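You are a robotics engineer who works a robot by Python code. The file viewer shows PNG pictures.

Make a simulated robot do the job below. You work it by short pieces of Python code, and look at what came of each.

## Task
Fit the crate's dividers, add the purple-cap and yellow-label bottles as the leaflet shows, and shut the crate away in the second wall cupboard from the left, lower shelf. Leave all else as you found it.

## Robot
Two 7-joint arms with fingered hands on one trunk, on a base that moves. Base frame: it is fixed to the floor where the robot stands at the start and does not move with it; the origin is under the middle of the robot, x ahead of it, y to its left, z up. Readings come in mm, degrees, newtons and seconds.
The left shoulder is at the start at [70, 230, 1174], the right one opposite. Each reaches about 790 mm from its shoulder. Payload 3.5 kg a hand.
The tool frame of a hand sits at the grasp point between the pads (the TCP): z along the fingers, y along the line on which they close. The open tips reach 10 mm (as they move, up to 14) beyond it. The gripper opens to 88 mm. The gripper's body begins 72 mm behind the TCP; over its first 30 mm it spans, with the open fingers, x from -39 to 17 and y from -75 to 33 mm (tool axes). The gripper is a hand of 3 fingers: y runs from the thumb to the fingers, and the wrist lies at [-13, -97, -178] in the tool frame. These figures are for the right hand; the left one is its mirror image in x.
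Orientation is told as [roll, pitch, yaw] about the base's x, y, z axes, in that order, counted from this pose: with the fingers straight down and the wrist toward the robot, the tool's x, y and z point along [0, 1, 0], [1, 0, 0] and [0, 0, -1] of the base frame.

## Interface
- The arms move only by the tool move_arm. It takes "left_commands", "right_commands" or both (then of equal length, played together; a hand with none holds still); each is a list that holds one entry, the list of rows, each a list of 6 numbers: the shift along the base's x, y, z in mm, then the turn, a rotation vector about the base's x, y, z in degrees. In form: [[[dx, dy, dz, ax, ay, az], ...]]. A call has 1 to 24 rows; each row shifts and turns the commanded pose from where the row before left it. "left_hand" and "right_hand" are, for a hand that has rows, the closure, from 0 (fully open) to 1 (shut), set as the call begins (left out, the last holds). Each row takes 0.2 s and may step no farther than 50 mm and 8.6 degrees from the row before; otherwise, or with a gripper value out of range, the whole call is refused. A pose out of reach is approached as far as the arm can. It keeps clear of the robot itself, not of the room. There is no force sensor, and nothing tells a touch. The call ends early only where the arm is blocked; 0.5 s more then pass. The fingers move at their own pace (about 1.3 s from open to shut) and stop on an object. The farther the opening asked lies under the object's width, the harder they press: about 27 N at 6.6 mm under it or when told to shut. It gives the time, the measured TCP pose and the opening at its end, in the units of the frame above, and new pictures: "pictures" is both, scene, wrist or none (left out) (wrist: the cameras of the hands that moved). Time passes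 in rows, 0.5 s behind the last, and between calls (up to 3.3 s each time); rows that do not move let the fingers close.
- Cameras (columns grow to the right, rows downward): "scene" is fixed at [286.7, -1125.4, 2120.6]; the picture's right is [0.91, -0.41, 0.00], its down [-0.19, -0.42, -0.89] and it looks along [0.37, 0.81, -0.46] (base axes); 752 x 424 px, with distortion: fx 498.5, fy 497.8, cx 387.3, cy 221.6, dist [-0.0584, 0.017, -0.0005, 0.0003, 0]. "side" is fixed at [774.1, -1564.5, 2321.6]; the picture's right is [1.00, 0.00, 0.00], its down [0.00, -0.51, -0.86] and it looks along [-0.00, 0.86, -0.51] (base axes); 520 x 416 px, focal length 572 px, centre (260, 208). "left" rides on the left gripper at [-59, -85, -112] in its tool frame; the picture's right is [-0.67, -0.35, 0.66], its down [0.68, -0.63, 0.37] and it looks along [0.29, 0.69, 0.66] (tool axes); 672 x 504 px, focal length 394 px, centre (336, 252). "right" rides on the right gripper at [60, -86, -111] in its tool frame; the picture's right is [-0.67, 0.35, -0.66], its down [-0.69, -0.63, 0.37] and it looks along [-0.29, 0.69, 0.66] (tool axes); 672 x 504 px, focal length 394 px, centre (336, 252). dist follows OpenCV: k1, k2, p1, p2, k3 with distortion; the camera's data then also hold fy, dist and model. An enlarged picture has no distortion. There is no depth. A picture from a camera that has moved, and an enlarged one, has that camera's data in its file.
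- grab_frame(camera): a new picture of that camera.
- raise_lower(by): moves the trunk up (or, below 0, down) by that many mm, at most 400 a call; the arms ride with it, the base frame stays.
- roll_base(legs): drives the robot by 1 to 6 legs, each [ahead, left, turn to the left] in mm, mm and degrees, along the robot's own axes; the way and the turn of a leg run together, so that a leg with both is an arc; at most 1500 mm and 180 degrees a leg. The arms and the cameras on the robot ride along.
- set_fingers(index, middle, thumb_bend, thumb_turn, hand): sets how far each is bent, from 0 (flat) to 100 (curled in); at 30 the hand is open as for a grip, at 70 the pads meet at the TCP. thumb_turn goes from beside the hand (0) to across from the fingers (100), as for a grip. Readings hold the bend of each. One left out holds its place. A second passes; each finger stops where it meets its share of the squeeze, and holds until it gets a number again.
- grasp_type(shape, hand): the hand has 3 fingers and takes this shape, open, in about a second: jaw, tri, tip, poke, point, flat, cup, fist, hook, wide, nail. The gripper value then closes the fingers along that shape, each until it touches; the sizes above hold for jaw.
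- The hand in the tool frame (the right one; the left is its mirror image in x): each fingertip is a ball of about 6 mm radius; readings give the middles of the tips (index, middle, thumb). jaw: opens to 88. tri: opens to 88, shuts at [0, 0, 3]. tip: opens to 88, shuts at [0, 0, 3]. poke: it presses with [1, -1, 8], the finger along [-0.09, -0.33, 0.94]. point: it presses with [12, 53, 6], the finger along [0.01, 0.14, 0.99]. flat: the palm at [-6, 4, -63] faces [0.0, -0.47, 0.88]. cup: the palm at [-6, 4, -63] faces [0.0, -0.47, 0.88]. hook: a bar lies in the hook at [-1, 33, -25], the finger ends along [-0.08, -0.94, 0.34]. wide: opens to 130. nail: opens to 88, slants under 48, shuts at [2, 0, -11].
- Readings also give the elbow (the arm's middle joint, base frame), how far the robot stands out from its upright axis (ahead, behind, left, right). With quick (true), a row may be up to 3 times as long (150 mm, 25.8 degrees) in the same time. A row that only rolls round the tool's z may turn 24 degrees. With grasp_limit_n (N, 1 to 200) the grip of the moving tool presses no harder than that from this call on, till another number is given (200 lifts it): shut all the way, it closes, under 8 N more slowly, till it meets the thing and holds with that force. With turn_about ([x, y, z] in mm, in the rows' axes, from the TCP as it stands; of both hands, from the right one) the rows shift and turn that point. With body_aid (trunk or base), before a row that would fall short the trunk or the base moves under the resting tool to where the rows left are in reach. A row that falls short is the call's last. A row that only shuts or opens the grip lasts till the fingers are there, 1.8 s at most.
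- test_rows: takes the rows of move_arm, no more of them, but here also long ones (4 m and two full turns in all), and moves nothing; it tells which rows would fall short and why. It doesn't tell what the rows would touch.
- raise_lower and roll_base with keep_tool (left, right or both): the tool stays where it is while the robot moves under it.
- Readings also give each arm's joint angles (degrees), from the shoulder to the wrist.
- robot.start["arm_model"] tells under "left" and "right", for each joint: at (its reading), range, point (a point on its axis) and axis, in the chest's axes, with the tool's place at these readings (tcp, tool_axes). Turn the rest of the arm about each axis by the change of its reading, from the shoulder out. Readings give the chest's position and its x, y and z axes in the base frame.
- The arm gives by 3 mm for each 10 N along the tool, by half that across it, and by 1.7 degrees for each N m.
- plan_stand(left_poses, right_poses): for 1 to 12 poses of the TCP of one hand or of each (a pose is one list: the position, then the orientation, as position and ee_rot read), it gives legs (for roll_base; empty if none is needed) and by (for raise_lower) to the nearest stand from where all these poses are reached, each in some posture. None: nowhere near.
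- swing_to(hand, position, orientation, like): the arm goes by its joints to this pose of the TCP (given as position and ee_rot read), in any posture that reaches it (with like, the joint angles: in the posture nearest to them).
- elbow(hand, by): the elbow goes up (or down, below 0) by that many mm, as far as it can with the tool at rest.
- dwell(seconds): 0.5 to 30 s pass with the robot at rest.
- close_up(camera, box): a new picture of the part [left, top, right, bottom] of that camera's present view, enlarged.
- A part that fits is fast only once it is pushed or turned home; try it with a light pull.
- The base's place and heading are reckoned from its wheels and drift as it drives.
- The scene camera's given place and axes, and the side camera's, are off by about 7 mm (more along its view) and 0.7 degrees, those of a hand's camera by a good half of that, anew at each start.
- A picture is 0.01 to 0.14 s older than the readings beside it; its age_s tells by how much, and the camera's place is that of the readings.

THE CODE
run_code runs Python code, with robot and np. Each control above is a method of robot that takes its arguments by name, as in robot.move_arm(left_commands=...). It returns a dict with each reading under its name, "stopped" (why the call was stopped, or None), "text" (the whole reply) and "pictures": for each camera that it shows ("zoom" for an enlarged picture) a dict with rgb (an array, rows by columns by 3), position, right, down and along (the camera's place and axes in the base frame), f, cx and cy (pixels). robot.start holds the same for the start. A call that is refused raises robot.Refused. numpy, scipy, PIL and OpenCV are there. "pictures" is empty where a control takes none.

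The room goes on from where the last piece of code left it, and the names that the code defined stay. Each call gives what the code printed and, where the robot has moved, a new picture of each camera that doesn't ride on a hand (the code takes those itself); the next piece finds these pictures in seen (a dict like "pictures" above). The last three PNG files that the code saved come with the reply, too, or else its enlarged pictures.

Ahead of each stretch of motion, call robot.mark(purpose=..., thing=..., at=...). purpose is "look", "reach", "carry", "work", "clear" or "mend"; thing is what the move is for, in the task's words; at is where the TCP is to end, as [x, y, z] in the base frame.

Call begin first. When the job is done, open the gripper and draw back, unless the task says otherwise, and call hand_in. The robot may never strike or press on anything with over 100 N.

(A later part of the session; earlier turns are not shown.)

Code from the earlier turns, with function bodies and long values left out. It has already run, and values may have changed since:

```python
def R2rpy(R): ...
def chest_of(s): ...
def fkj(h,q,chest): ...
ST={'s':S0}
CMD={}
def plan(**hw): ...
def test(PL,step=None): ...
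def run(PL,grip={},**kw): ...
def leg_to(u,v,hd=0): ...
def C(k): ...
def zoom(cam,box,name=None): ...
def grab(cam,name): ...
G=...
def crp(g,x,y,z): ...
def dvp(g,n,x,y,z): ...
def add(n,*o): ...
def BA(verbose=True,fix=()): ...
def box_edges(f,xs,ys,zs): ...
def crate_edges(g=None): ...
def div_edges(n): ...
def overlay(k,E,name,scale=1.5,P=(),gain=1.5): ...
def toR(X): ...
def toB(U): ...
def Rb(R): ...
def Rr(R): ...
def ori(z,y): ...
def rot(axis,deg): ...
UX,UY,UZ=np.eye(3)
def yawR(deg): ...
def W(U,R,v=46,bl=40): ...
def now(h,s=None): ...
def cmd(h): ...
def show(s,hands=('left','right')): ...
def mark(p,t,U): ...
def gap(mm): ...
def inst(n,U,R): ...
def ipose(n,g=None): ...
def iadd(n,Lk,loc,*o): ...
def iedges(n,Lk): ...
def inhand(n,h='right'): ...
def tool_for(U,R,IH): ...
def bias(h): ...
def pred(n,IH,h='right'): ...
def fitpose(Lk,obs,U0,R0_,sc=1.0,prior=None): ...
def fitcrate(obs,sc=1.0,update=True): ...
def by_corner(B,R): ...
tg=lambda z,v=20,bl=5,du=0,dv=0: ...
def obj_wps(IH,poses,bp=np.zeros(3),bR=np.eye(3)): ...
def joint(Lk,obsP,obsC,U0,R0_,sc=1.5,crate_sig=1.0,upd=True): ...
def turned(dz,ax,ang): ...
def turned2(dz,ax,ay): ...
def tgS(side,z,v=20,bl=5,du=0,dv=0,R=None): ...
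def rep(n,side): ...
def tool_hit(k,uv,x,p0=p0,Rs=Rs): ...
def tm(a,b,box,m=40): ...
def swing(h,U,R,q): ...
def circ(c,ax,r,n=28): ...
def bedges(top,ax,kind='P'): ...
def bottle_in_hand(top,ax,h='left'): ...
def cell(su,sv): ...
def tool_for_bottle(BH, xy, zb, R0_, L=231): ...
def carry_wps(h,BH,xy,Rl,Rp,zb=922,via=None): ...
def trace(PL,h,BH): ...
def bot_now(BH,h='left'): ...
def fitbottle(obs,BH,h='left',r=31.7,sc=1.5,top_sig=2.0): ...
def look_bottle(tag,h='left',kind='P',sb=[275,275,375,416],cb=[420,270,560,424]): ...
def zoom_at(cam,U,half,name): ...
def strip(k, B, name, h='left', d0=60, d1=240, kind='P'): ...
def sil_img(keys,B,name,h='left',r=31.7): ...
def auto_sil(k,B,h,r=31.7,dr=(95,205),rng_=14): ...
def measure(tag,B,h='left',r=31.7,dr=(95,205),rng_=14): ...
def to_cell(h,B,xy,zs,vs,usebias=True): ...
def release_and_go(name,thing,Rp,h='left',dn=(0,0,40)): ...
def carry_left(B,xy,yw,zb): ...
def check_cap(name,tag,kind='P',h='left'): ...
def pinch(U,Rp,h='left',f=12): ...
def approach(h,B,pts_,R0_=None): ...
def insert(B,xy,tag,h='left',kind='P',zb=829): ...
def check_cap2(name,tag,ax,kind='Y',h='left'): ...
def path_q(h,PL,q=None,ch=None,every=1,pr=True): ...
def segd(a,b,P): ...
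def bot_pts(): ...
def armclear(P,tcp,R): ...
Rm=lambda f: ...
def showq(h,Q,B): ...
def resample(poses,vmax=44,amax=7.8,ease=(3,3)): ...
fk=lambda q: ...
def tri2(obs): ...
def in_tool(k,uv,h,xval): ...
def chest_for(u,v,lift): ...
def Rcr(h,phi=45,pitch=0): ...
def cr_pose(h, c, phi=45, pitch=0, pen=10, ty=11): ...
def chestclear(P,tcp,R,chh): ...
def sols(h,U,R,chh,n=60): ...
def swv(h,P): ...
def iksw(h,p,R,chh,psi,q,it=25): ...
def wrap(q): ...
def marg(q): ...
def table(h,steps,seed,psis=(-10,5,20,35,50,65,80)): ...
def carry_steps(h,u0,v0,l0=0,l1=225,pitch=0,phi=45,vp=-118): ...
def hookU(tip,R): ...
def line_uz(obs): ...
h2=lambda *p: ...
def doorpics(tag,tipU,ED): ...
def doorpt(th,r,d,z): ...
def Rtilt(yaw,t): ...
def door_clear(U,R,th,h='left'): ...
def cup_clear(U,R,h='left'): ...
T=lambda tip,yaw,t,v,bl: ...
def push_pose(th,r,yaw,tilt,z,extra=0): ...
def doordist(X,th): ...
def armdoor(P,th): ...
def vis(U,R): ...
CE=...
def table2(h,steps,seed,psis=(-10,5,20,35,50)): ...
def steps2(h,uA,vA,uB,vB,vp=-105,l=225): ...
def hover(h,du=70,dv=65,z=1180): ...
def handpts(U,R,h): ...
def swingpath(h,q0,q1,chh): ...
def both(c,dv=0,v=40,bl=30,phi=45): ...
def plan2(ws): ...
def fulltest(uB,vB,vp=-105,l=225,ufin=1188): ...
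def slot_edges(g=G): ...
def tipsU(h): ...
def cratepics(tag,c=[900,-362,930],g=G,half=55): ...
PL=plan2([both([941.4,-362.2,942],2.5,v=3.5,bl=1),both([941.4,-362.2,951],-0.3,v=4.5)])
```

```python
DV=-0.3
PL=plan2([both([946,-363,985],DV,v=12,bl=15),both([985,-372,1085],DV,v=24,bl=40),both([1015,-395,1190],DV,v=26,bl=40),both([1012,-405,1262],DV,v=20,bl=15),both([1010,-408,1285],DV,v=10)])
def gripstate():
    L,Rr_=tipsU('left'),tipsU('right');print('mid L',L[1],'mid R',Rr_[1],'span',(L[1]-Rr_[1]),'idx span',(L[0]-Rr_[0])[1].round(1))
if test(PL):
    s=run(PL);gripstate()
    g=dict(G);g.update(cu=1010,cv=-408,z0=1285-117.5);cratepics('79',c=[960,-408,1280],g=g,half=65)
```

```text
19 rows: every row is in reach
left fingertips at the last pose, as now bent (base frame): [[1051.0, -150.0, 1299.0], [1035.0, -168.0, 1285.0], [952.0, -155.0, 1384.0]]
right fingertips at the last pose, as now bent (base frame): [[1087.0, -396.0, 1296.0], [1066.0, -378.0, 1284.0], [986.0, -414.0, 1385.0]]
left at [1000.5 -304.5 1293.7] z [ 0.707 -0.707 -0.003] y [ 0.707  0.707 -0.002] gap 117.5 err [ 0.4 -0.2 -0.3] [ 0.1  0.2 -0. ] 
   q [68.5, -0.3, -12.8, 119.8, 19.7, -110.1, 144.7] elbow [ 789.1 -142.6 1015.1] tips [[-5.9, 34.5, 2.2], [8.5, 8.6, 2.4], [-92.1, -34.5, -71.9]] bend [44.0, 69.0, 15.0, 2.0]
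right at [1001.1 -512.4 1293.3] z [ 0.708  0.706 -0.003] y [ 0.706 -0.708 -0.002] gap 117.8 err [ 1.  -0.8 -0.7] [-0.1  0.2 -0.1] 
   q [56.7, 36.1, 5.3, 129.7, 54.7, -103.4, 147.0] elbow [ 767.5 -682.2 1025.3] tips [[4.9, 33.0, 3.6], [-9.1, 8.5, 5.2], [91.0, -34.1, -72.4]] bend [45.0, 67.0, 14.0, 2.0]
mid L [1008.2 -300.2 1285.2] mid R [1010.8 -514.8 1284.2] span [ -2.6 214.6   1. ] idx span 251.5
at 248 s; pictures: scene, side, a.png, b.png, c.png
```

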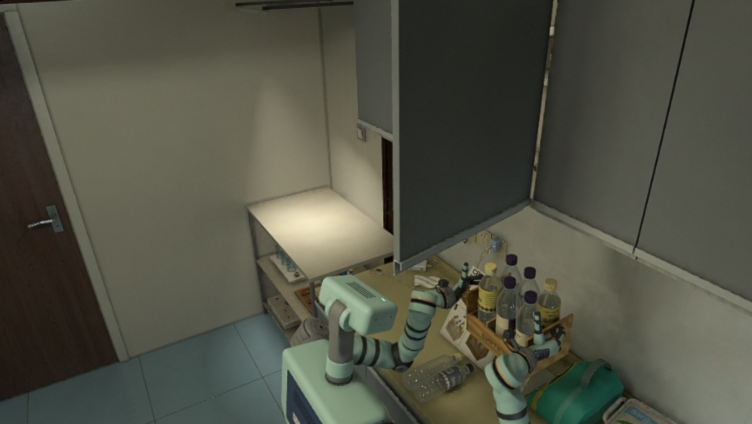

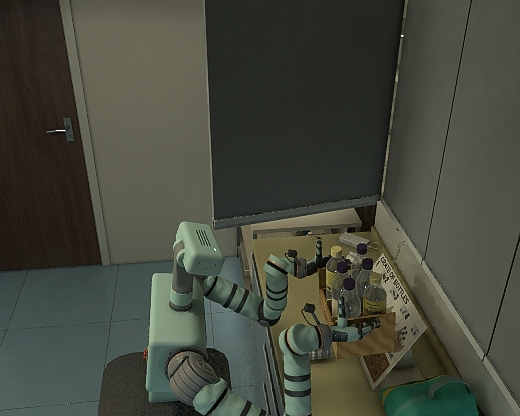

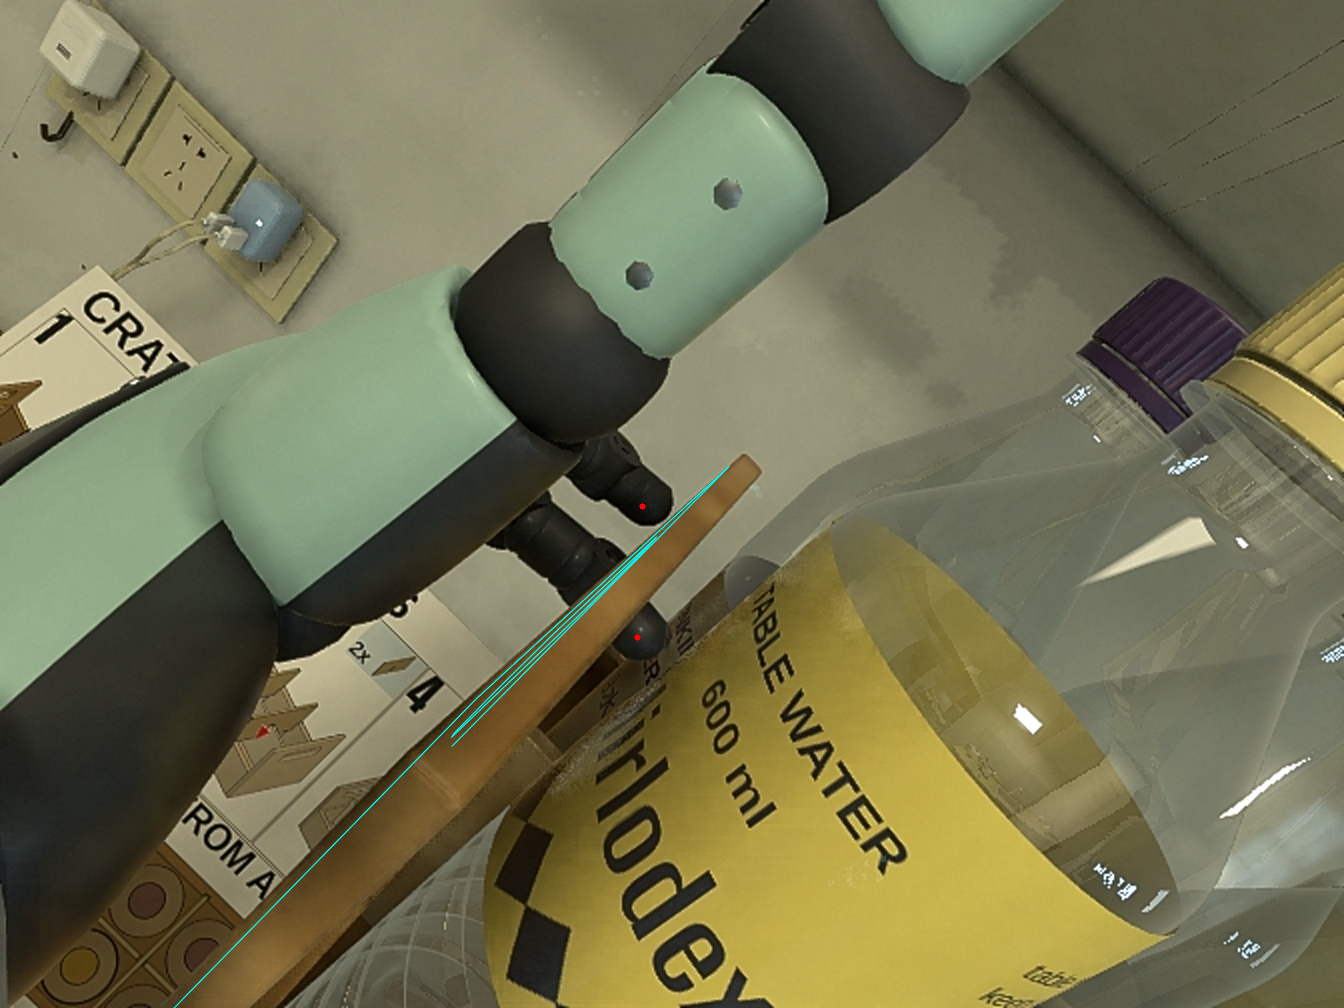

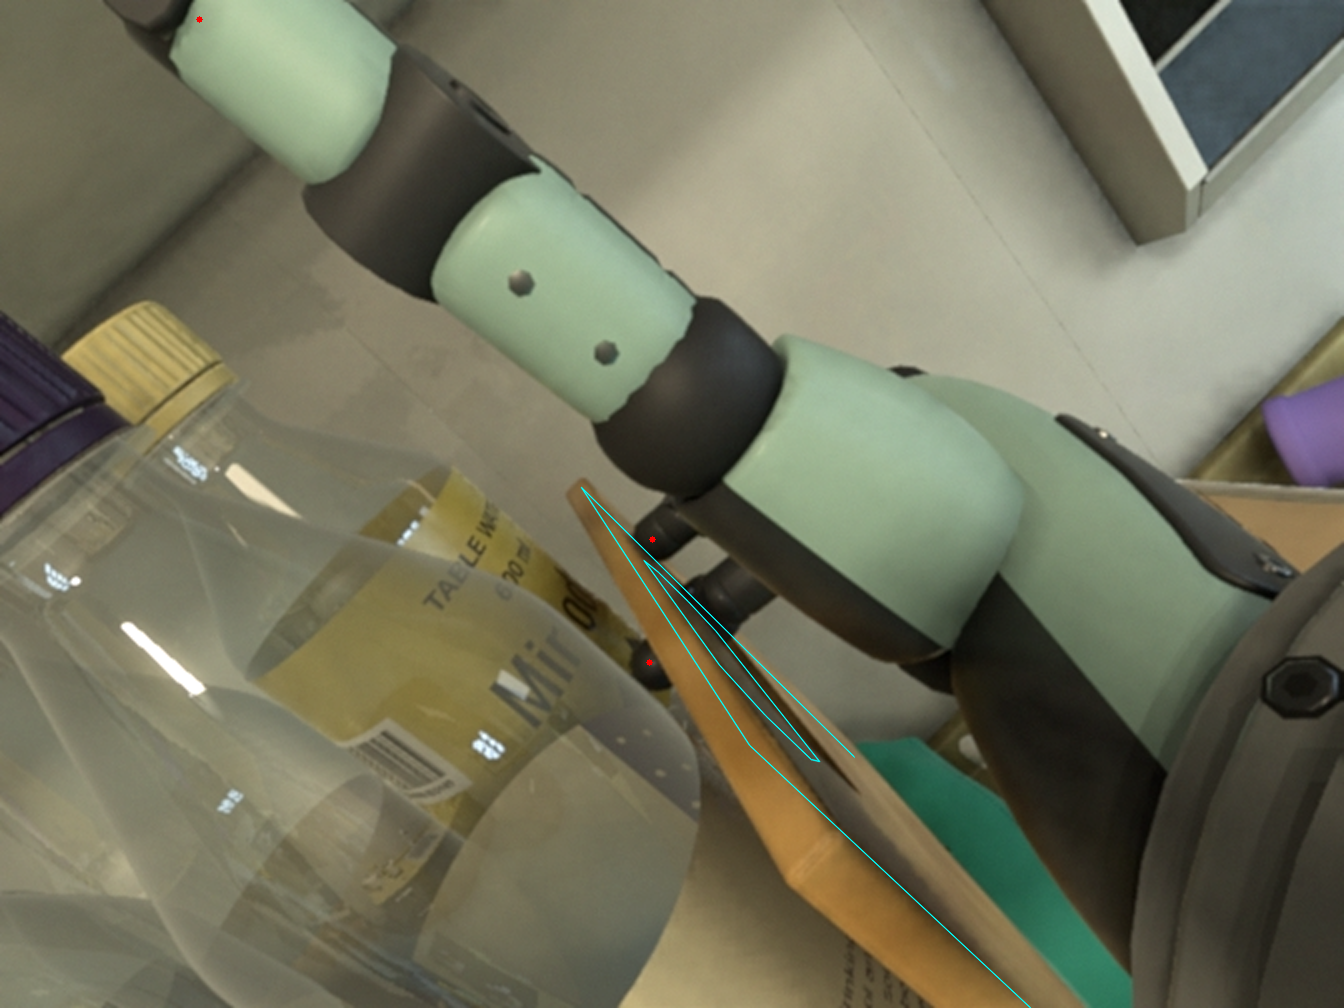

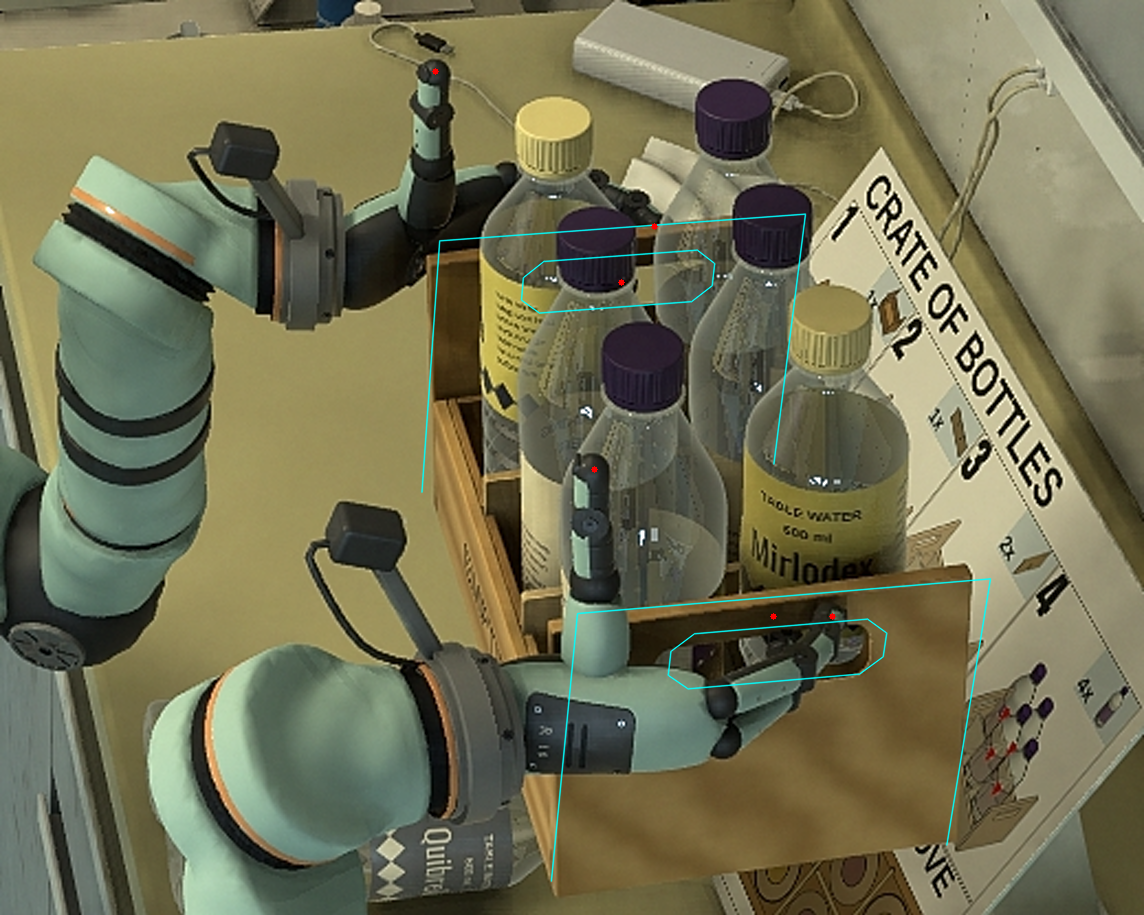

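```python
DV=-3.5
mark('carry','crate',cr_pose('right',[1188,-105,1670])[0])
s=run(plan2([both([1010,-408,1285],DV,v=2)]));gripstate()
cratepics('80',c=[960,-408,1280],g=g,half=65)
```

```text
left at [1000.6 -305.7 1291.9] z [ 0.71  -0.705 -0.002] y [ 0.705  0.71  -0.002] gap 117.0 err [ 0.5  1.9 -2.1] [-0.   0.1  0.2] 
   q [68.4, -0.5, -13.2, 119.6, 19.0, -110.0, 144.9] elbow [ 788.6 -143.6 1013.1] tips [[-5.7, 33.8, 3.3], [8.5, 8.6, 2.4], [-92.1, -34.5, -71.9]] bend [45.0, 68.0, 15.0, 2.0]
right at [1002.1 -510.8 1293.1] z [ 0.712  0.702 -0.003] y [ 0.702 -0.712 -0.003] gap 118.3 err [ 2.  -2.4 -0.9] [ 0.   0.3 -0.4] 
   q [56.9, 35.8, 4.9, 129.8, 54.3, -103.9, 147.5] elbow [ 769.8 -676.2 1024.5] tips [[5.5, 34.6, 3.8], [-10.0, 8.9, 4.6], [91.0, -34.1, -72.4]] bend [44.0, 66.0, 14.0, 2.0]
mid L [1008.4 -301.3 1283.4] mid R [1011.6 -513.9 1283.1] span [ -3.3 212.7   0.3] idx span 248.8
at 249 s; pictures: scene, side, a.png, b.png, c.png
```

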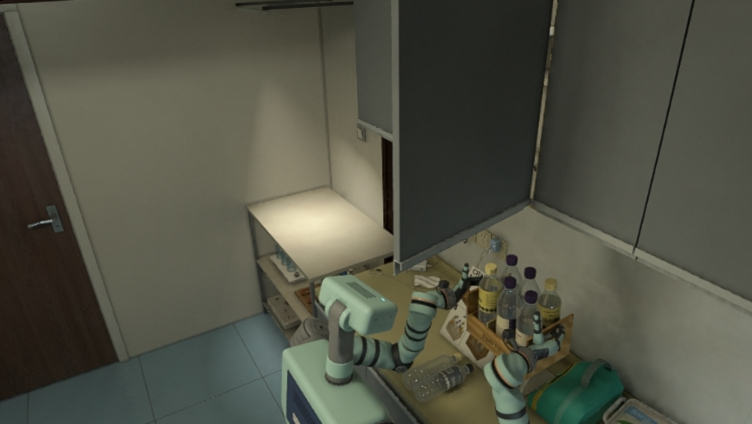

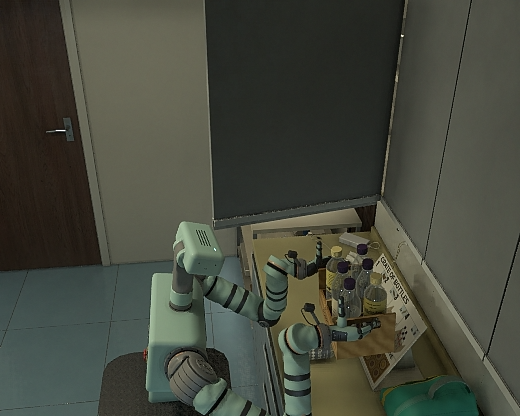

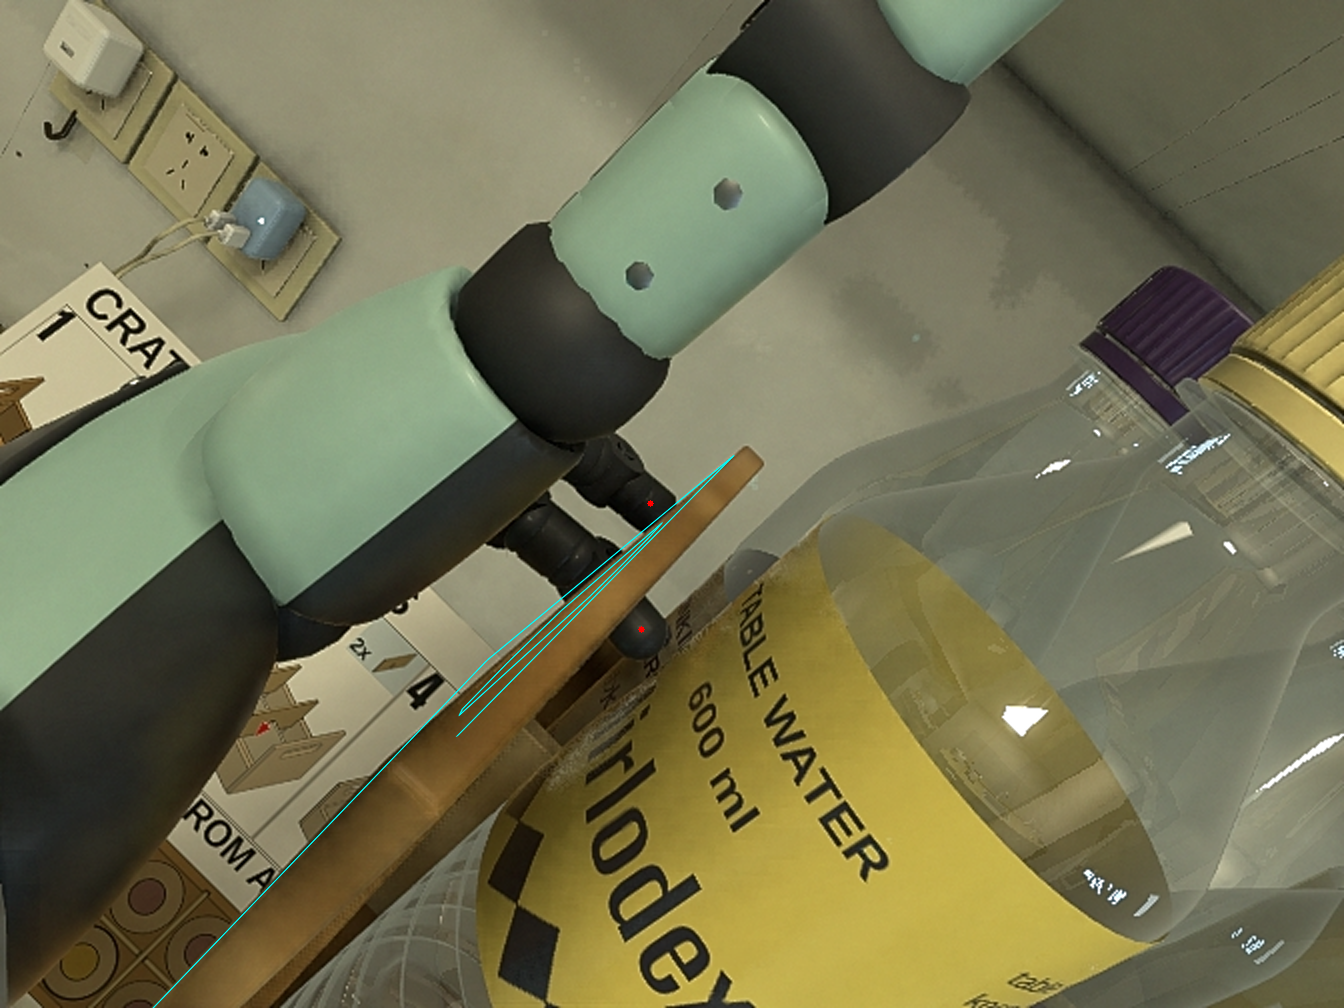

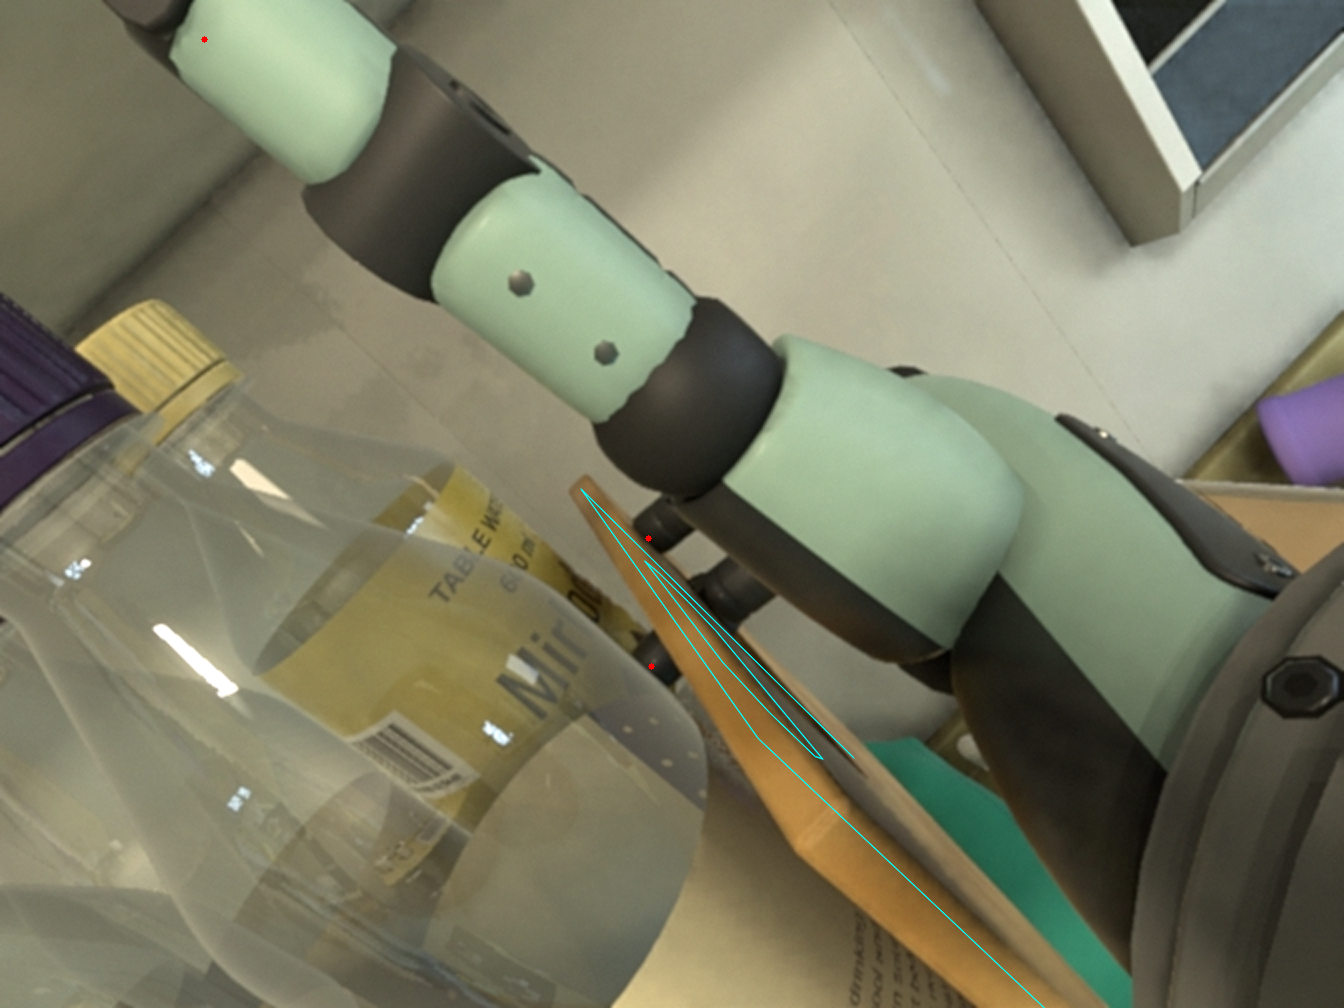

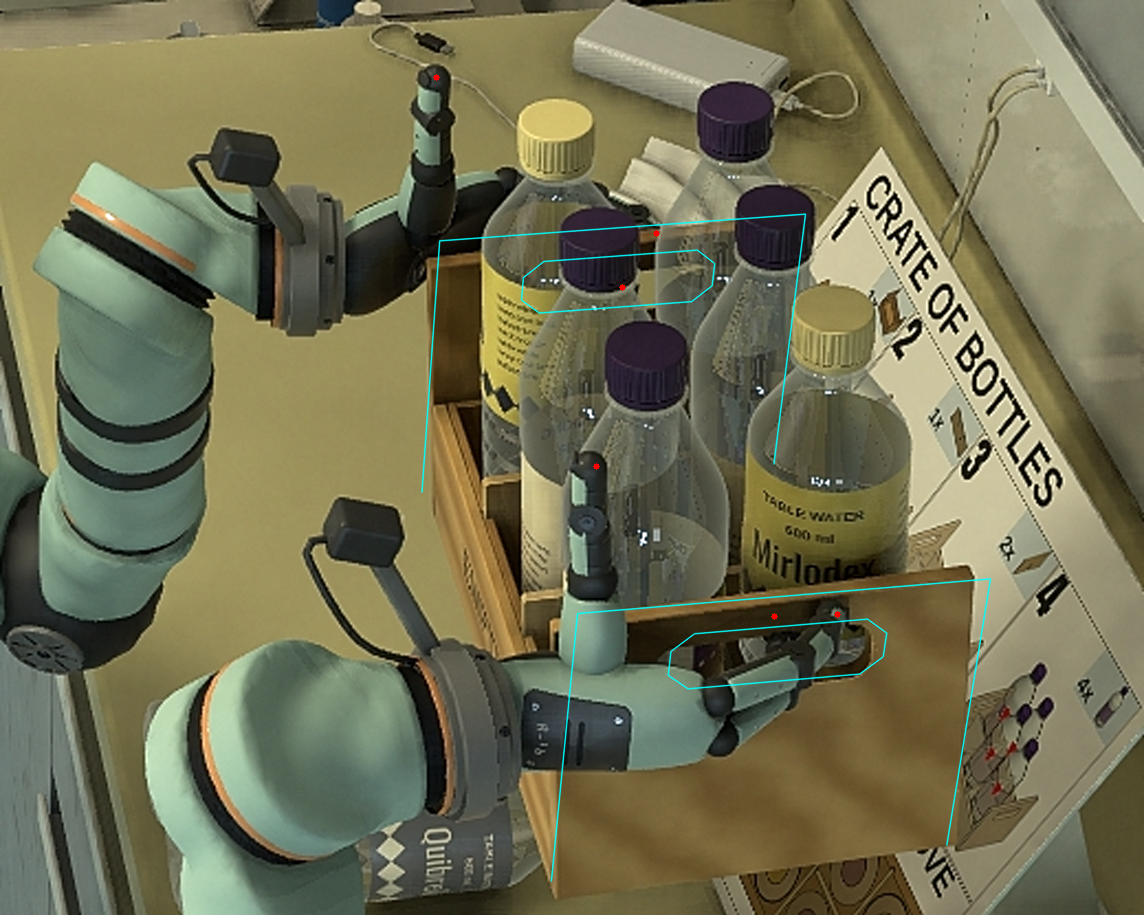

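```python
b0=np.array(ST['s']['robot x, y, heading']);CM0={h:(CMD[h][0].copy(),CMD[h][1].copy()) for h in CMD}
s=robot.roll_base(legs=[leg_to(470,-5)]);ST['s']=s;b1=np.array(s['robot x, y, heading']);print(s['stopped'],b1,toR(np.r_[b1[:2],0]))
dR=rot(UZ,b1[2]-b0[2])
for h in CMD: CMD[h]=(np.r_[b1[:2],0]+dR@(CM0[h][0]-np.r_[b0[:2],0]),dR@CM0[h][1])
show(s,['left','right']);gripstate()
cc=0.5*(tipsU('left')[1]+tipsU('right')[1]);g=dict(G);g.update(cu=cc[0],cv=cc[1],z0=cc[2]-117.5)
for h,k,f in(('left','L81','a.png'),('right','R81','b.png')):
    grab(h,k);overlay(k,slot_edges(g),f,1.6,P=tipsU(h),gain=1.4)
zoom_at('scene',cc,70,'sc81');overlay('sc81',slot_edges(g),'c.png',1.7,P=tipsU('left')+tipsU('right'),gain=1.5)
```

```text
None [461.   59.7   8. ] [466.7  -0.1   0. ]
left at [1009.4    4.  1292. ] z [ 0.713 -0.701 -0.   ] y [ 0.701  0.713 -0.002] gap 117.8 err [ 2.  -1.5 -2. ] [-0.1  0.1  0.2] 
   q [68.5, -0.6, -13.2, 119.6, 19.0, -110.1, 145.0] elbow [ 797.1  168.4 1013.8] tips [[-4.7, 33.4, 3.6], [8.5, 8.6, 2.4], [-91.7, -33.9, -72.6]] bend [44.0, 69.0, 15.0, 3.0]
right at [1012.5 -200.3 1292.7] z [ 0.711  0.703 -0.003] y [ 0.703 -0.711 -0.003] gap 118.7 err [ 4.  -5.  -1.3] [ 0.   0.3 -0.6] 
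   q [57.0, 35.8, 4.8, 129.8, 54.2, -104.1, 147.7] elbow [ 782.9 -370.6 1026.4] tips [[5.4, 34.7, 4.3], [-9.7, 8.7, 5.3], [91.0, -34.1, -72.4]] bend [43.0, 66.0, 14.0, 2.0]
mid L [1017.2    8.5 1283.5] mid R [1022.3 -202.8 1283. ] span [ -5.1 211.2   0.5] idx span 247.3
at 261 s; pictures: scene, side, a.png, b.png, c.png
```

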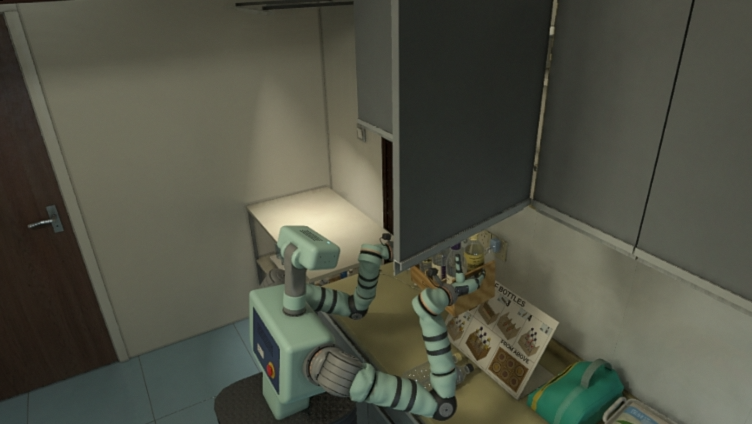

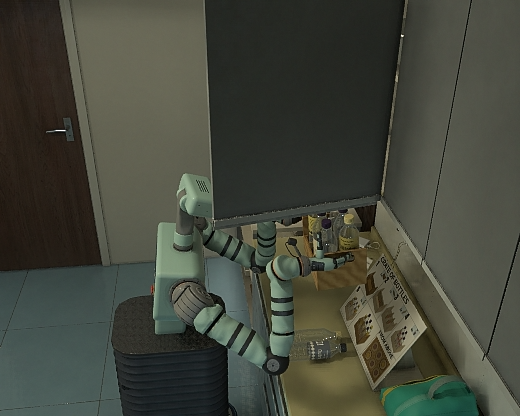

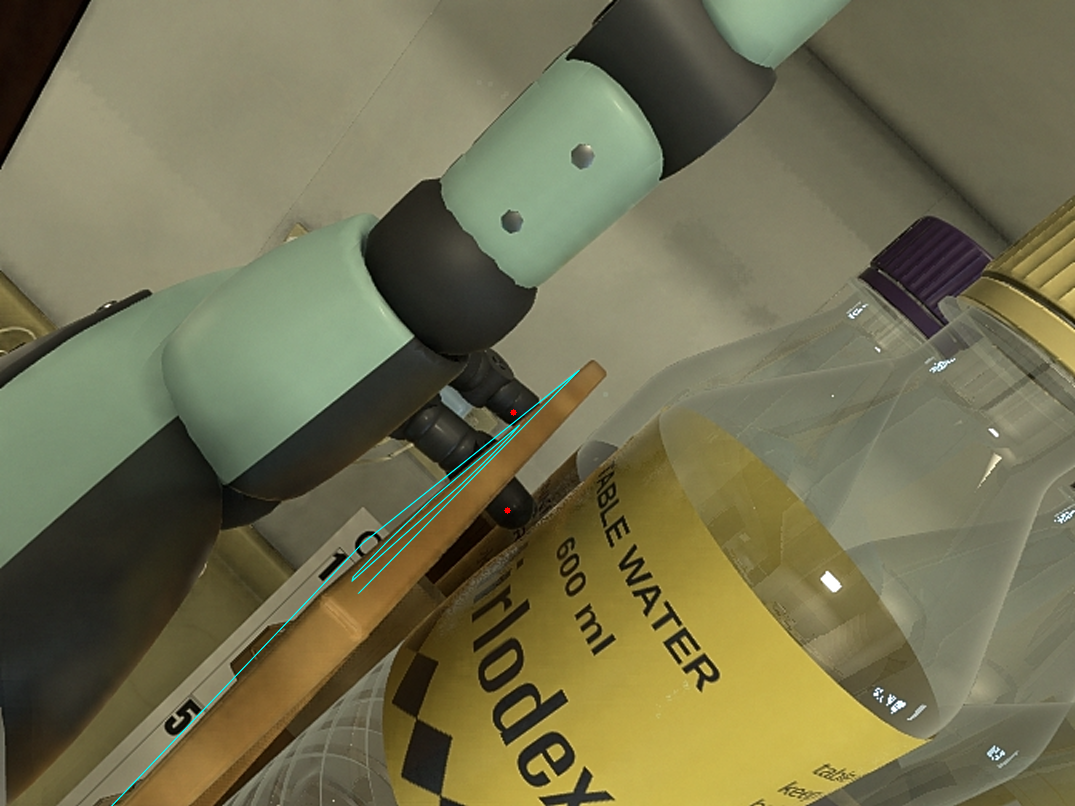

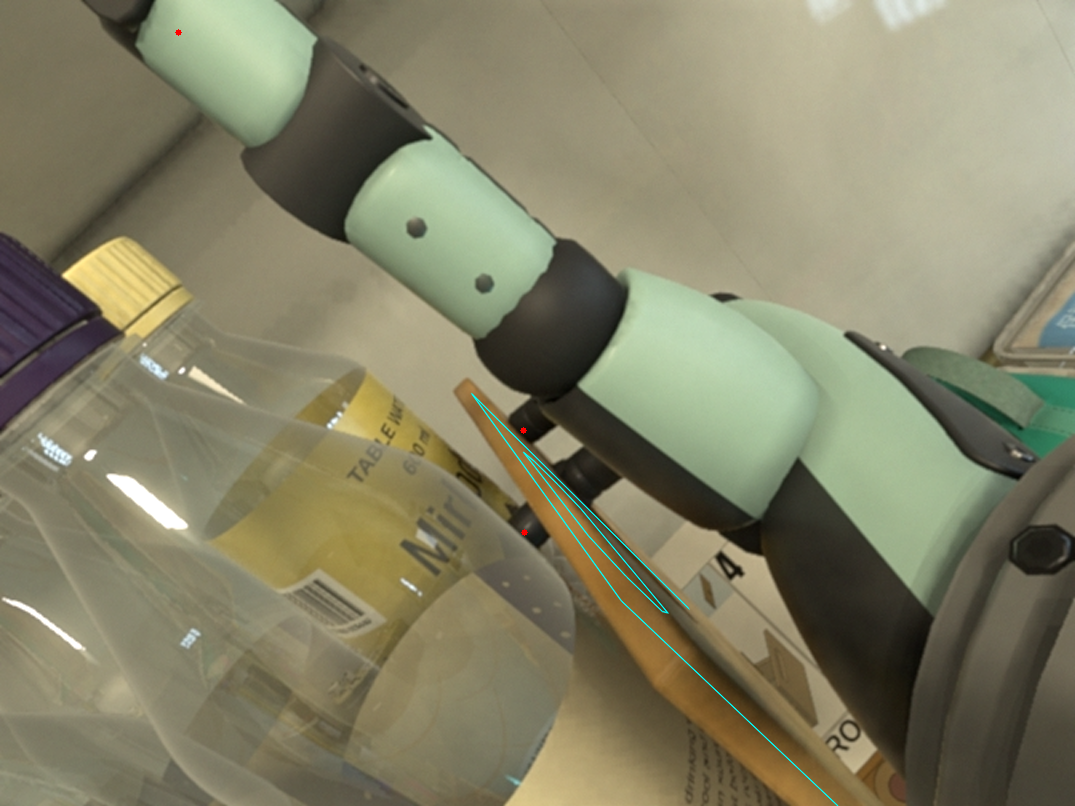

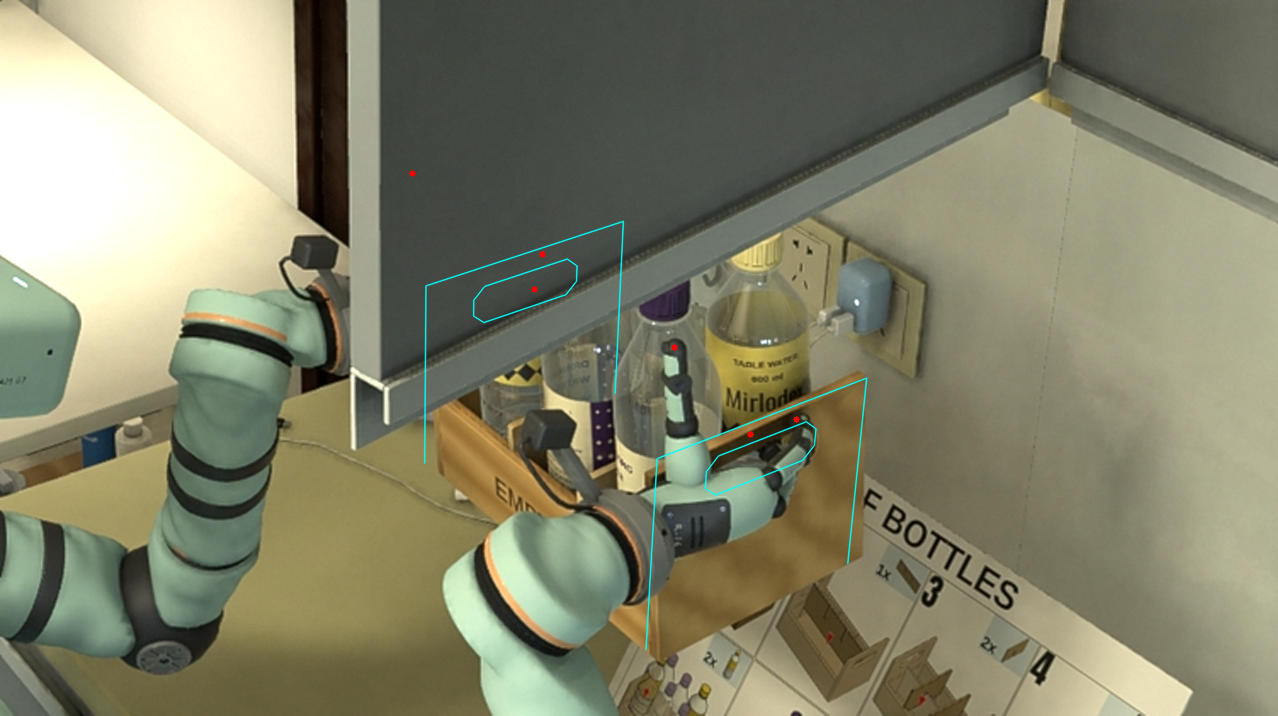

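```python
dcom=Rb(np.eye(3))@np.array([1.7,-3.0,0])
for h in CMD: CMD[h]=(CMD[h][0]+dcom,CMD[h][1])
def cnow(): return 0.5*(tipsU('left')[1]+tipsU('right')[1])
def relplan(pts):
    c0=cnow();return plan(**{h:[W(cmd(h)[0]+np.array(p,float)-c0,cmd(h)[1],v,bl) for p,v,bl in pts] for h in('left','right')})
def door_report(l=0):
    s=ST['s'];cp,cR=chest_of(s);q=np.array(s['right_joint angles']);a,b,P,A,J=fkj('right',q,(cp+[0,0,l],cR))
    print('right psi',round(swv('right',P)),'door clearance',round(armdoor(P,100)),'elbow',toR(P[3]).round(),'wrist',toR(P[5]).round())
    a,b,P,A,J=fkj('left',np.array(s['left_joint angles']),(cp+[0,0,l],cR));print('left psi',round(swv('left',P)))
PL=relplan([([1018,-98,1305],10,10),([998,-102,1400],22,30),([988,-103,1455],18,10),([986,-103,1476],10,0)])
PLf=relplan([([1018,-98,1305],10,10),([998,-102,1400],22,30),([986,-103,1476],20,0),([1190,-103,1476],30,0),([1190,-103,1440],20,0)])
if test(PLf):
    s=run(PL);gripstate();door_report(226);print(s['trunk travel left (down, up)'])
    for h,k,f in(('left','L82','a.png'),('right','R82','b.png')):
        grab(h,k);overlay(k,CE,f,1.6,P=tipsU(h),gain=1.4)
```

```text
21 rows: every row is in reach
left fingertips at the last pose, as now bent (base frame): [[1192.0, 175.0, 1455.0], [1175.0, 156.0, 1441.0], [1089.0, 168.0, 1541.0]]
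right fingertips at the last pose, as now bent (base frame): [[1226.0, -66.0, 1456.0], [1205.0, -48.0, 1441.0], [1124.0, -85.0, 1542.0]]
left at [ 976.1   -2.9 1486.1] z [ 0.713 -0.701 -0.002] y [ 0.701  0.713 -0.002] gap 118.9 err [ 0.6  0.4 -0.7] [-0.   0.1  0.2] 
   q [104.6, 0.2, 2.4, 99.2, 34.4, -129.5, 150.0] elbow [ 820.1  121.2 1199.2] tips [[-4.7, 36.2, 4.3], [9.4, 8.8, 2.9], [-91.7, -33.9, -72.6]] bend [43.0, 67.0, 15.0, 3.0]
right at [ 977.8 -204.  1486. ] z [ 0.711  0.703 -0.003] y [ 0.703 -0.711 -0.003] gap 118.7 err [ 1.3  0.1 -0.8] [ 0.   0.3 -0.6] 
   q [93.3, 44.3, 3.5, 108.4, 77.2, -126.1, 157.9] elbow [ 822.3 -350.8 1210.3] tips [[4.9, 35.6, 3.4], [-9.8, 8.2, 6.4], [91.0, -34.1, -72.4]] bend [43.0, 66.0, 14.0, 2.0]
mid L [ 984.3    1.4 1476.7] mid R [ 988.1 -205.4 1476.1] span [ -3.8 206.7   0.5] idx span 246.9
right psi 28 door clearance 1 elbow [ 821. -355. 1435.] wrist [ 778. -262. 1703.]
left psi -6
[-228.0, 227.0]
at 264 s; pictures: scene, side, a.png, b.png
```

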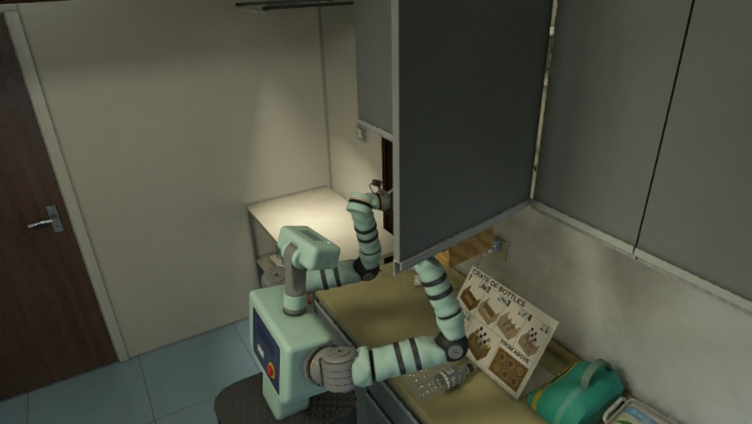

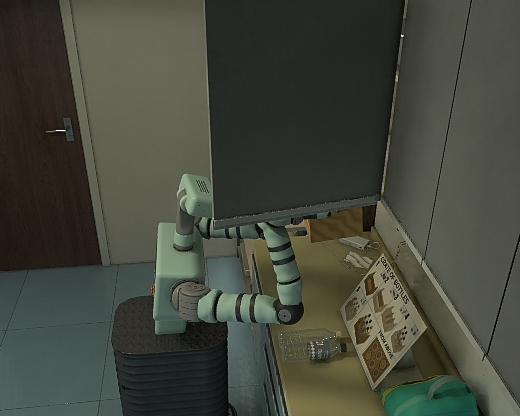

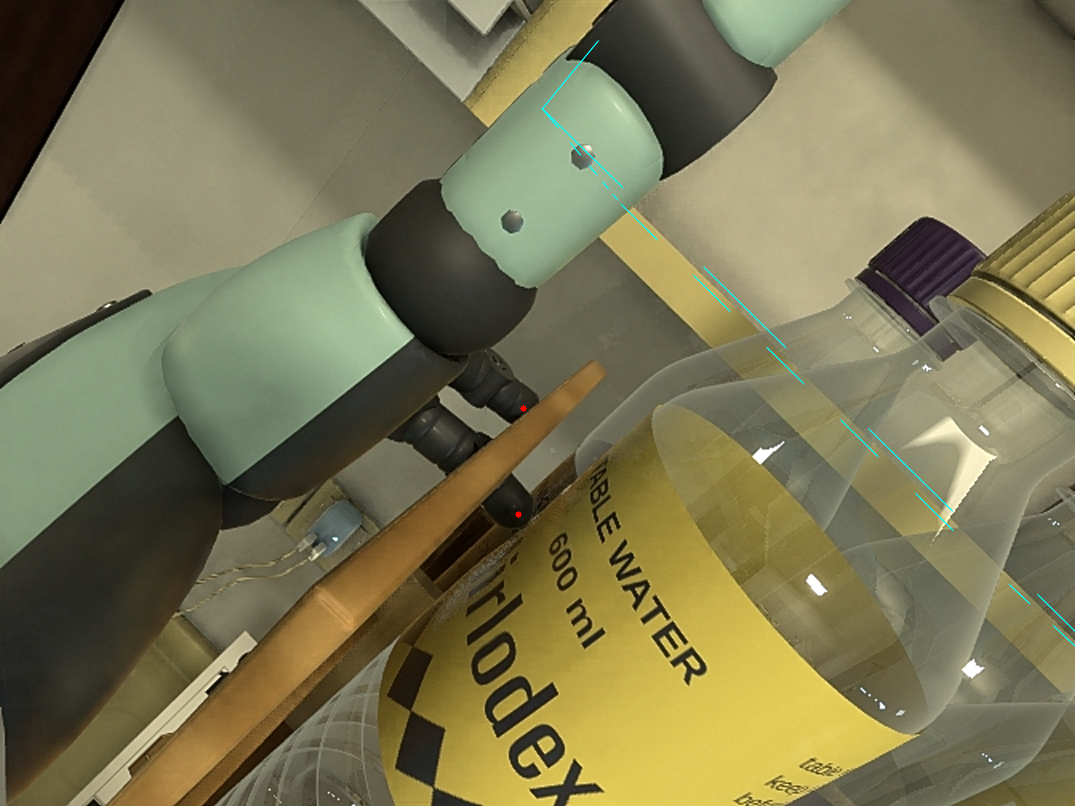

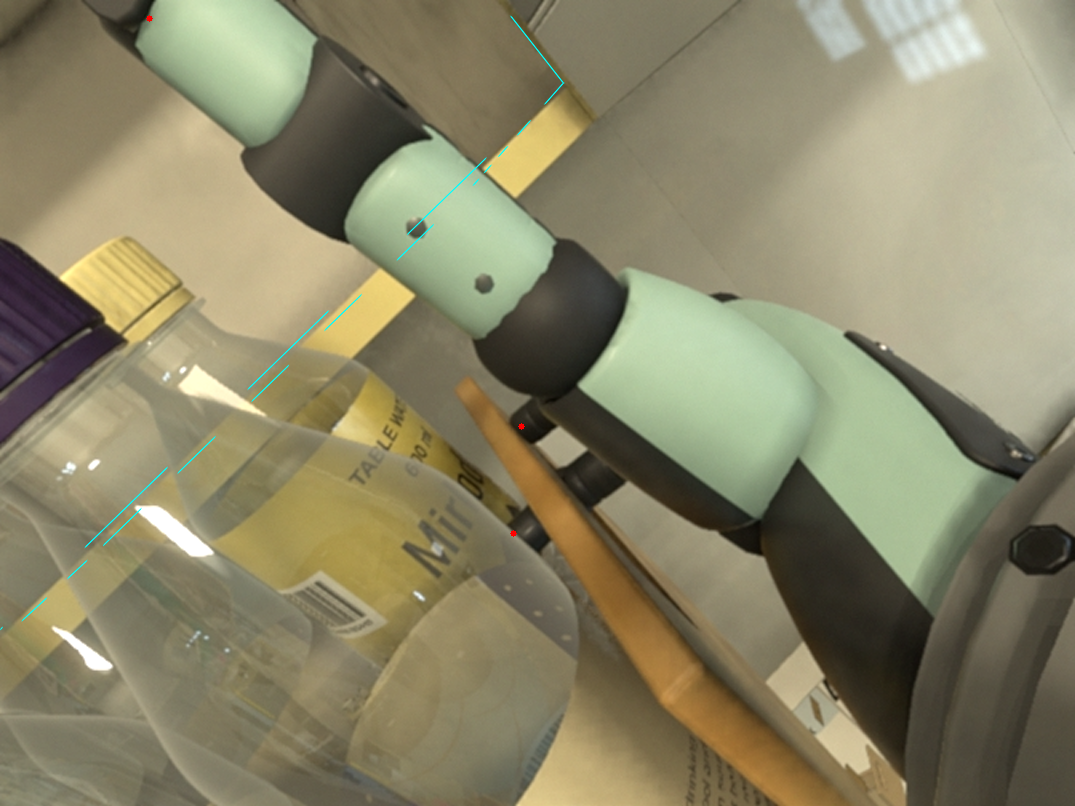

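```python
s=ST['s'];cp,cR=chest_of(s);q=np.array(s['right_joint angles']);a,b,P,A,J=fkj('right',q,(cp,cR));print(toR(P[3]),s['right_elbow'])
for psi in(28,20,12,5,-3,-10,-20):
    q2,e,P2=iksw('right',a,b,(cp,cR),psi,q,60);print(psi,q2.round(),round(marg(q2)),toR(P2[3]).round(),'dz',round(P2[3][2]-P[3][2],1),'door',round(armdoor(P2+[0,0,226],100)),'chest',round(chestclear(P2,a,b,(cp,cR))))
```

```text
[ 821.5 -355.2 1209. ] [859.4, -241.5, 1210.3]
28 [  93.   44.    4.  108.   77. -126.  158.] 14 [ 822. -354. 1209.] dz -0.4 door 2 chest 110
20 [  94.   38.    8.  108.   75. -132.  155.] 17 [ 833. -326. 1203.] dz -6.4 door 20 chest 100
12 [  95.   31.   13.  109.   72. -137.  152.] 20 [ 841. -296. 1199.] dz -10.0 door 38 chest 90
5 [  97.   26.   17.  109.   69. -140.  149.] 23 [ 846. -269. 1198.] dz -11.0 door 54 chest 81
-3 [  98.   20.   22.  109.   64. -143.  144.] 21 [ 847. -239. 1199.] dz -9.7 door 64 chest 70
-10 [ 101.   15.   26.  109.   59. -144.  139.] 20 [ 846. -212. 1203.] dz -6.5 door 64 chest 60
-20 [ 104.    8.   32.  109.   49. -143.  129.] 21 [ 839. -174. 1211.] dz 1.5 door 64 chest 45
at 264 s; pictures: none, as the robot has not moved
```

```python
s=robot.elbow(hand='right',by=-20);ST['s']=s;print(s['text'][:300] if s['stopped'] else '');show(s,['left','right']);gripstate();door_report(226)
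```

```text
left at [ 976.4   -0.9 1485.7] z [ 0.713 -0.701 -0.   ] y [ 0.701  0.713 -0.002] gap 118.7 err [ 1.   2.4 -1.1] [-0.1  0.1  0.2] 
   q [104.5, 0.2, 2.4, 99.3, 34.4, -129.5, 149.9] elbow [ 820.8  120.3 1201.4] tips [[-4.7, 35.2, 3.6], [9.0, 9.3, 1.5], [-91.7, -33.9, -72.6]] bend [43.0, 68.0, 15.0, 3.0]
right at [ 977.8 -204.  1485.7] z [ 0.711  0.703 -0.   ] y [ 0.703 -0.711 -0.003] gap 118.7 err [ 1.3  0.1 -1.1] [ 0.1  0.1 -0.6] 
   q [93.7, 37.6, 8.4, 108.7, 74.8, -131.8, 155.4] elbow [ 833.2 -323.7 1199.4] tips [[4.9, 35.6, 3.4], [-12.0, 5.9, 6.9], [91.0, -34.1, -72.4]] bend [44.0, 65.0, 14.0, 2.0]
mid L [ 984.     4.7 1476.7] mid R [ 986.8 -203.3 1473.7] span [ -2.8 208.    3. ] idx span 248.6
right psi 20 door clearance 20 elbow [ 834. -326. 1428.] wrist [ 778. -262. 1702.]
left psi -6
at 265 s; pictures: scene, side
```

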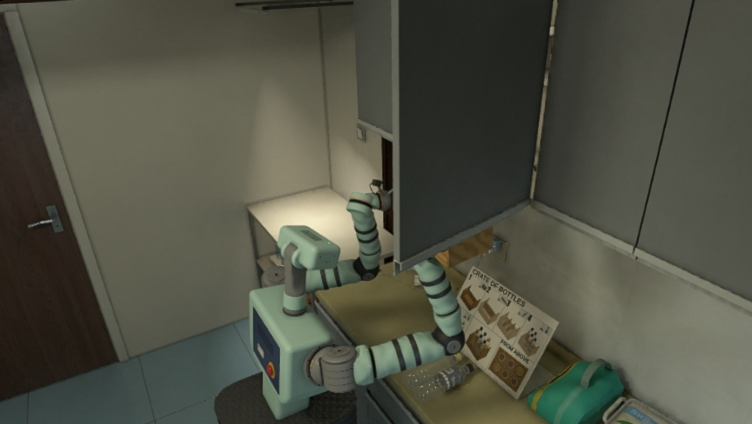

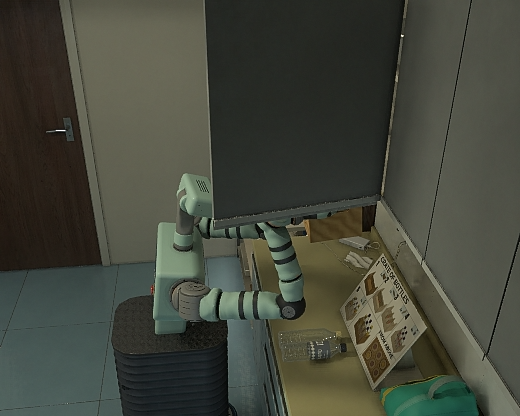

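```python
z0=[now(h)[0] for h in('left','right')]
s=robot.raise_lower(by=224);ST['s']=s;print(s['stopped'],s['trunk travel left (down, up)'],s['chest position'],s['chest axes'])
d=np.mean([now(h)[0]-z for h,z in zip(('left','right'),z0)],axis=0);print(d)
for h in CMD: CMD[h]=(CMD[h][0]+[0,0,d[2]],CMD[h][1])
show(s,['left','right']);gripstate();door_report(0)
for h,k,f in(('left','L83','a.png'),('right','R83','b.png')):
    grab(h,k);overlay(k,CE,f,1.8,P=tipsU(h),gain=1.4)
zoom_at('scene',[830,-330,1540],50,'sc83');overlay('sc83',[],'c.png',1.5,gain=1.5)
```

```text
None [-452.0, 3.0] [440.8, 53.7, 1375.5] [[0.9905, 0.1375, -0.0037], [-0.1375, 0.9905, 0.0012], [0.0039, -0.0007, 1.0]]
[  0.8  -1.4 224.3]
left at [ 977.3   -1.  1709.3] z [ 0.711 -0.703 -0.003] y [ 0.703  0.711 -0.002] gap 118.8 err [ 1.9  2.3 -1.8] [ 0.1  0.2 -0. ] 
   q [94.9, 3.5, -1.2, 92.9, 33.3, -117.4, 148.1] elbow [ 789.4  150.6 1427.5] tips [[-4.6, 36.3, 3.8], [7.4, 10.2, 3.0], [-91.7, -33.9, -72.6]] bend [42.0, 67.0, 15.0, 3.0]
right at [ 978.5 -206.7 1710.8] z [ 0.707  0.707 -0.   ] y [ 0.707 -0.707 -0.003] gap 118.2 err [ 2.  -2.6 -0.3] [ 0.1  0.1 -0.3] 
   q [83.6, 40.9, 1.5, 102.3, 68.1, -113.3, 148.6] elbow [ 778.8 -349.9 1426. ] tips [[4.7, 33.2, 3.1], [-12.2, 3.1, 9.0], [91.0, -34.1, -72.4]] bend [45.0, 64.0, 14.0, 2.0]
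mid L [ 986.6    4.1 1701.9] mid R [ 987.  -202.5 1698.6] span [ -0.4 206.7   3.3] idx span 250.1
right psi 29 door clearance 8 elbow [ 782. -354. 1427.] wrist [ 780. -263. 1699.]
left psi 3
at 270 s; pictures: scene, side, a.png, b.png, c.png
```

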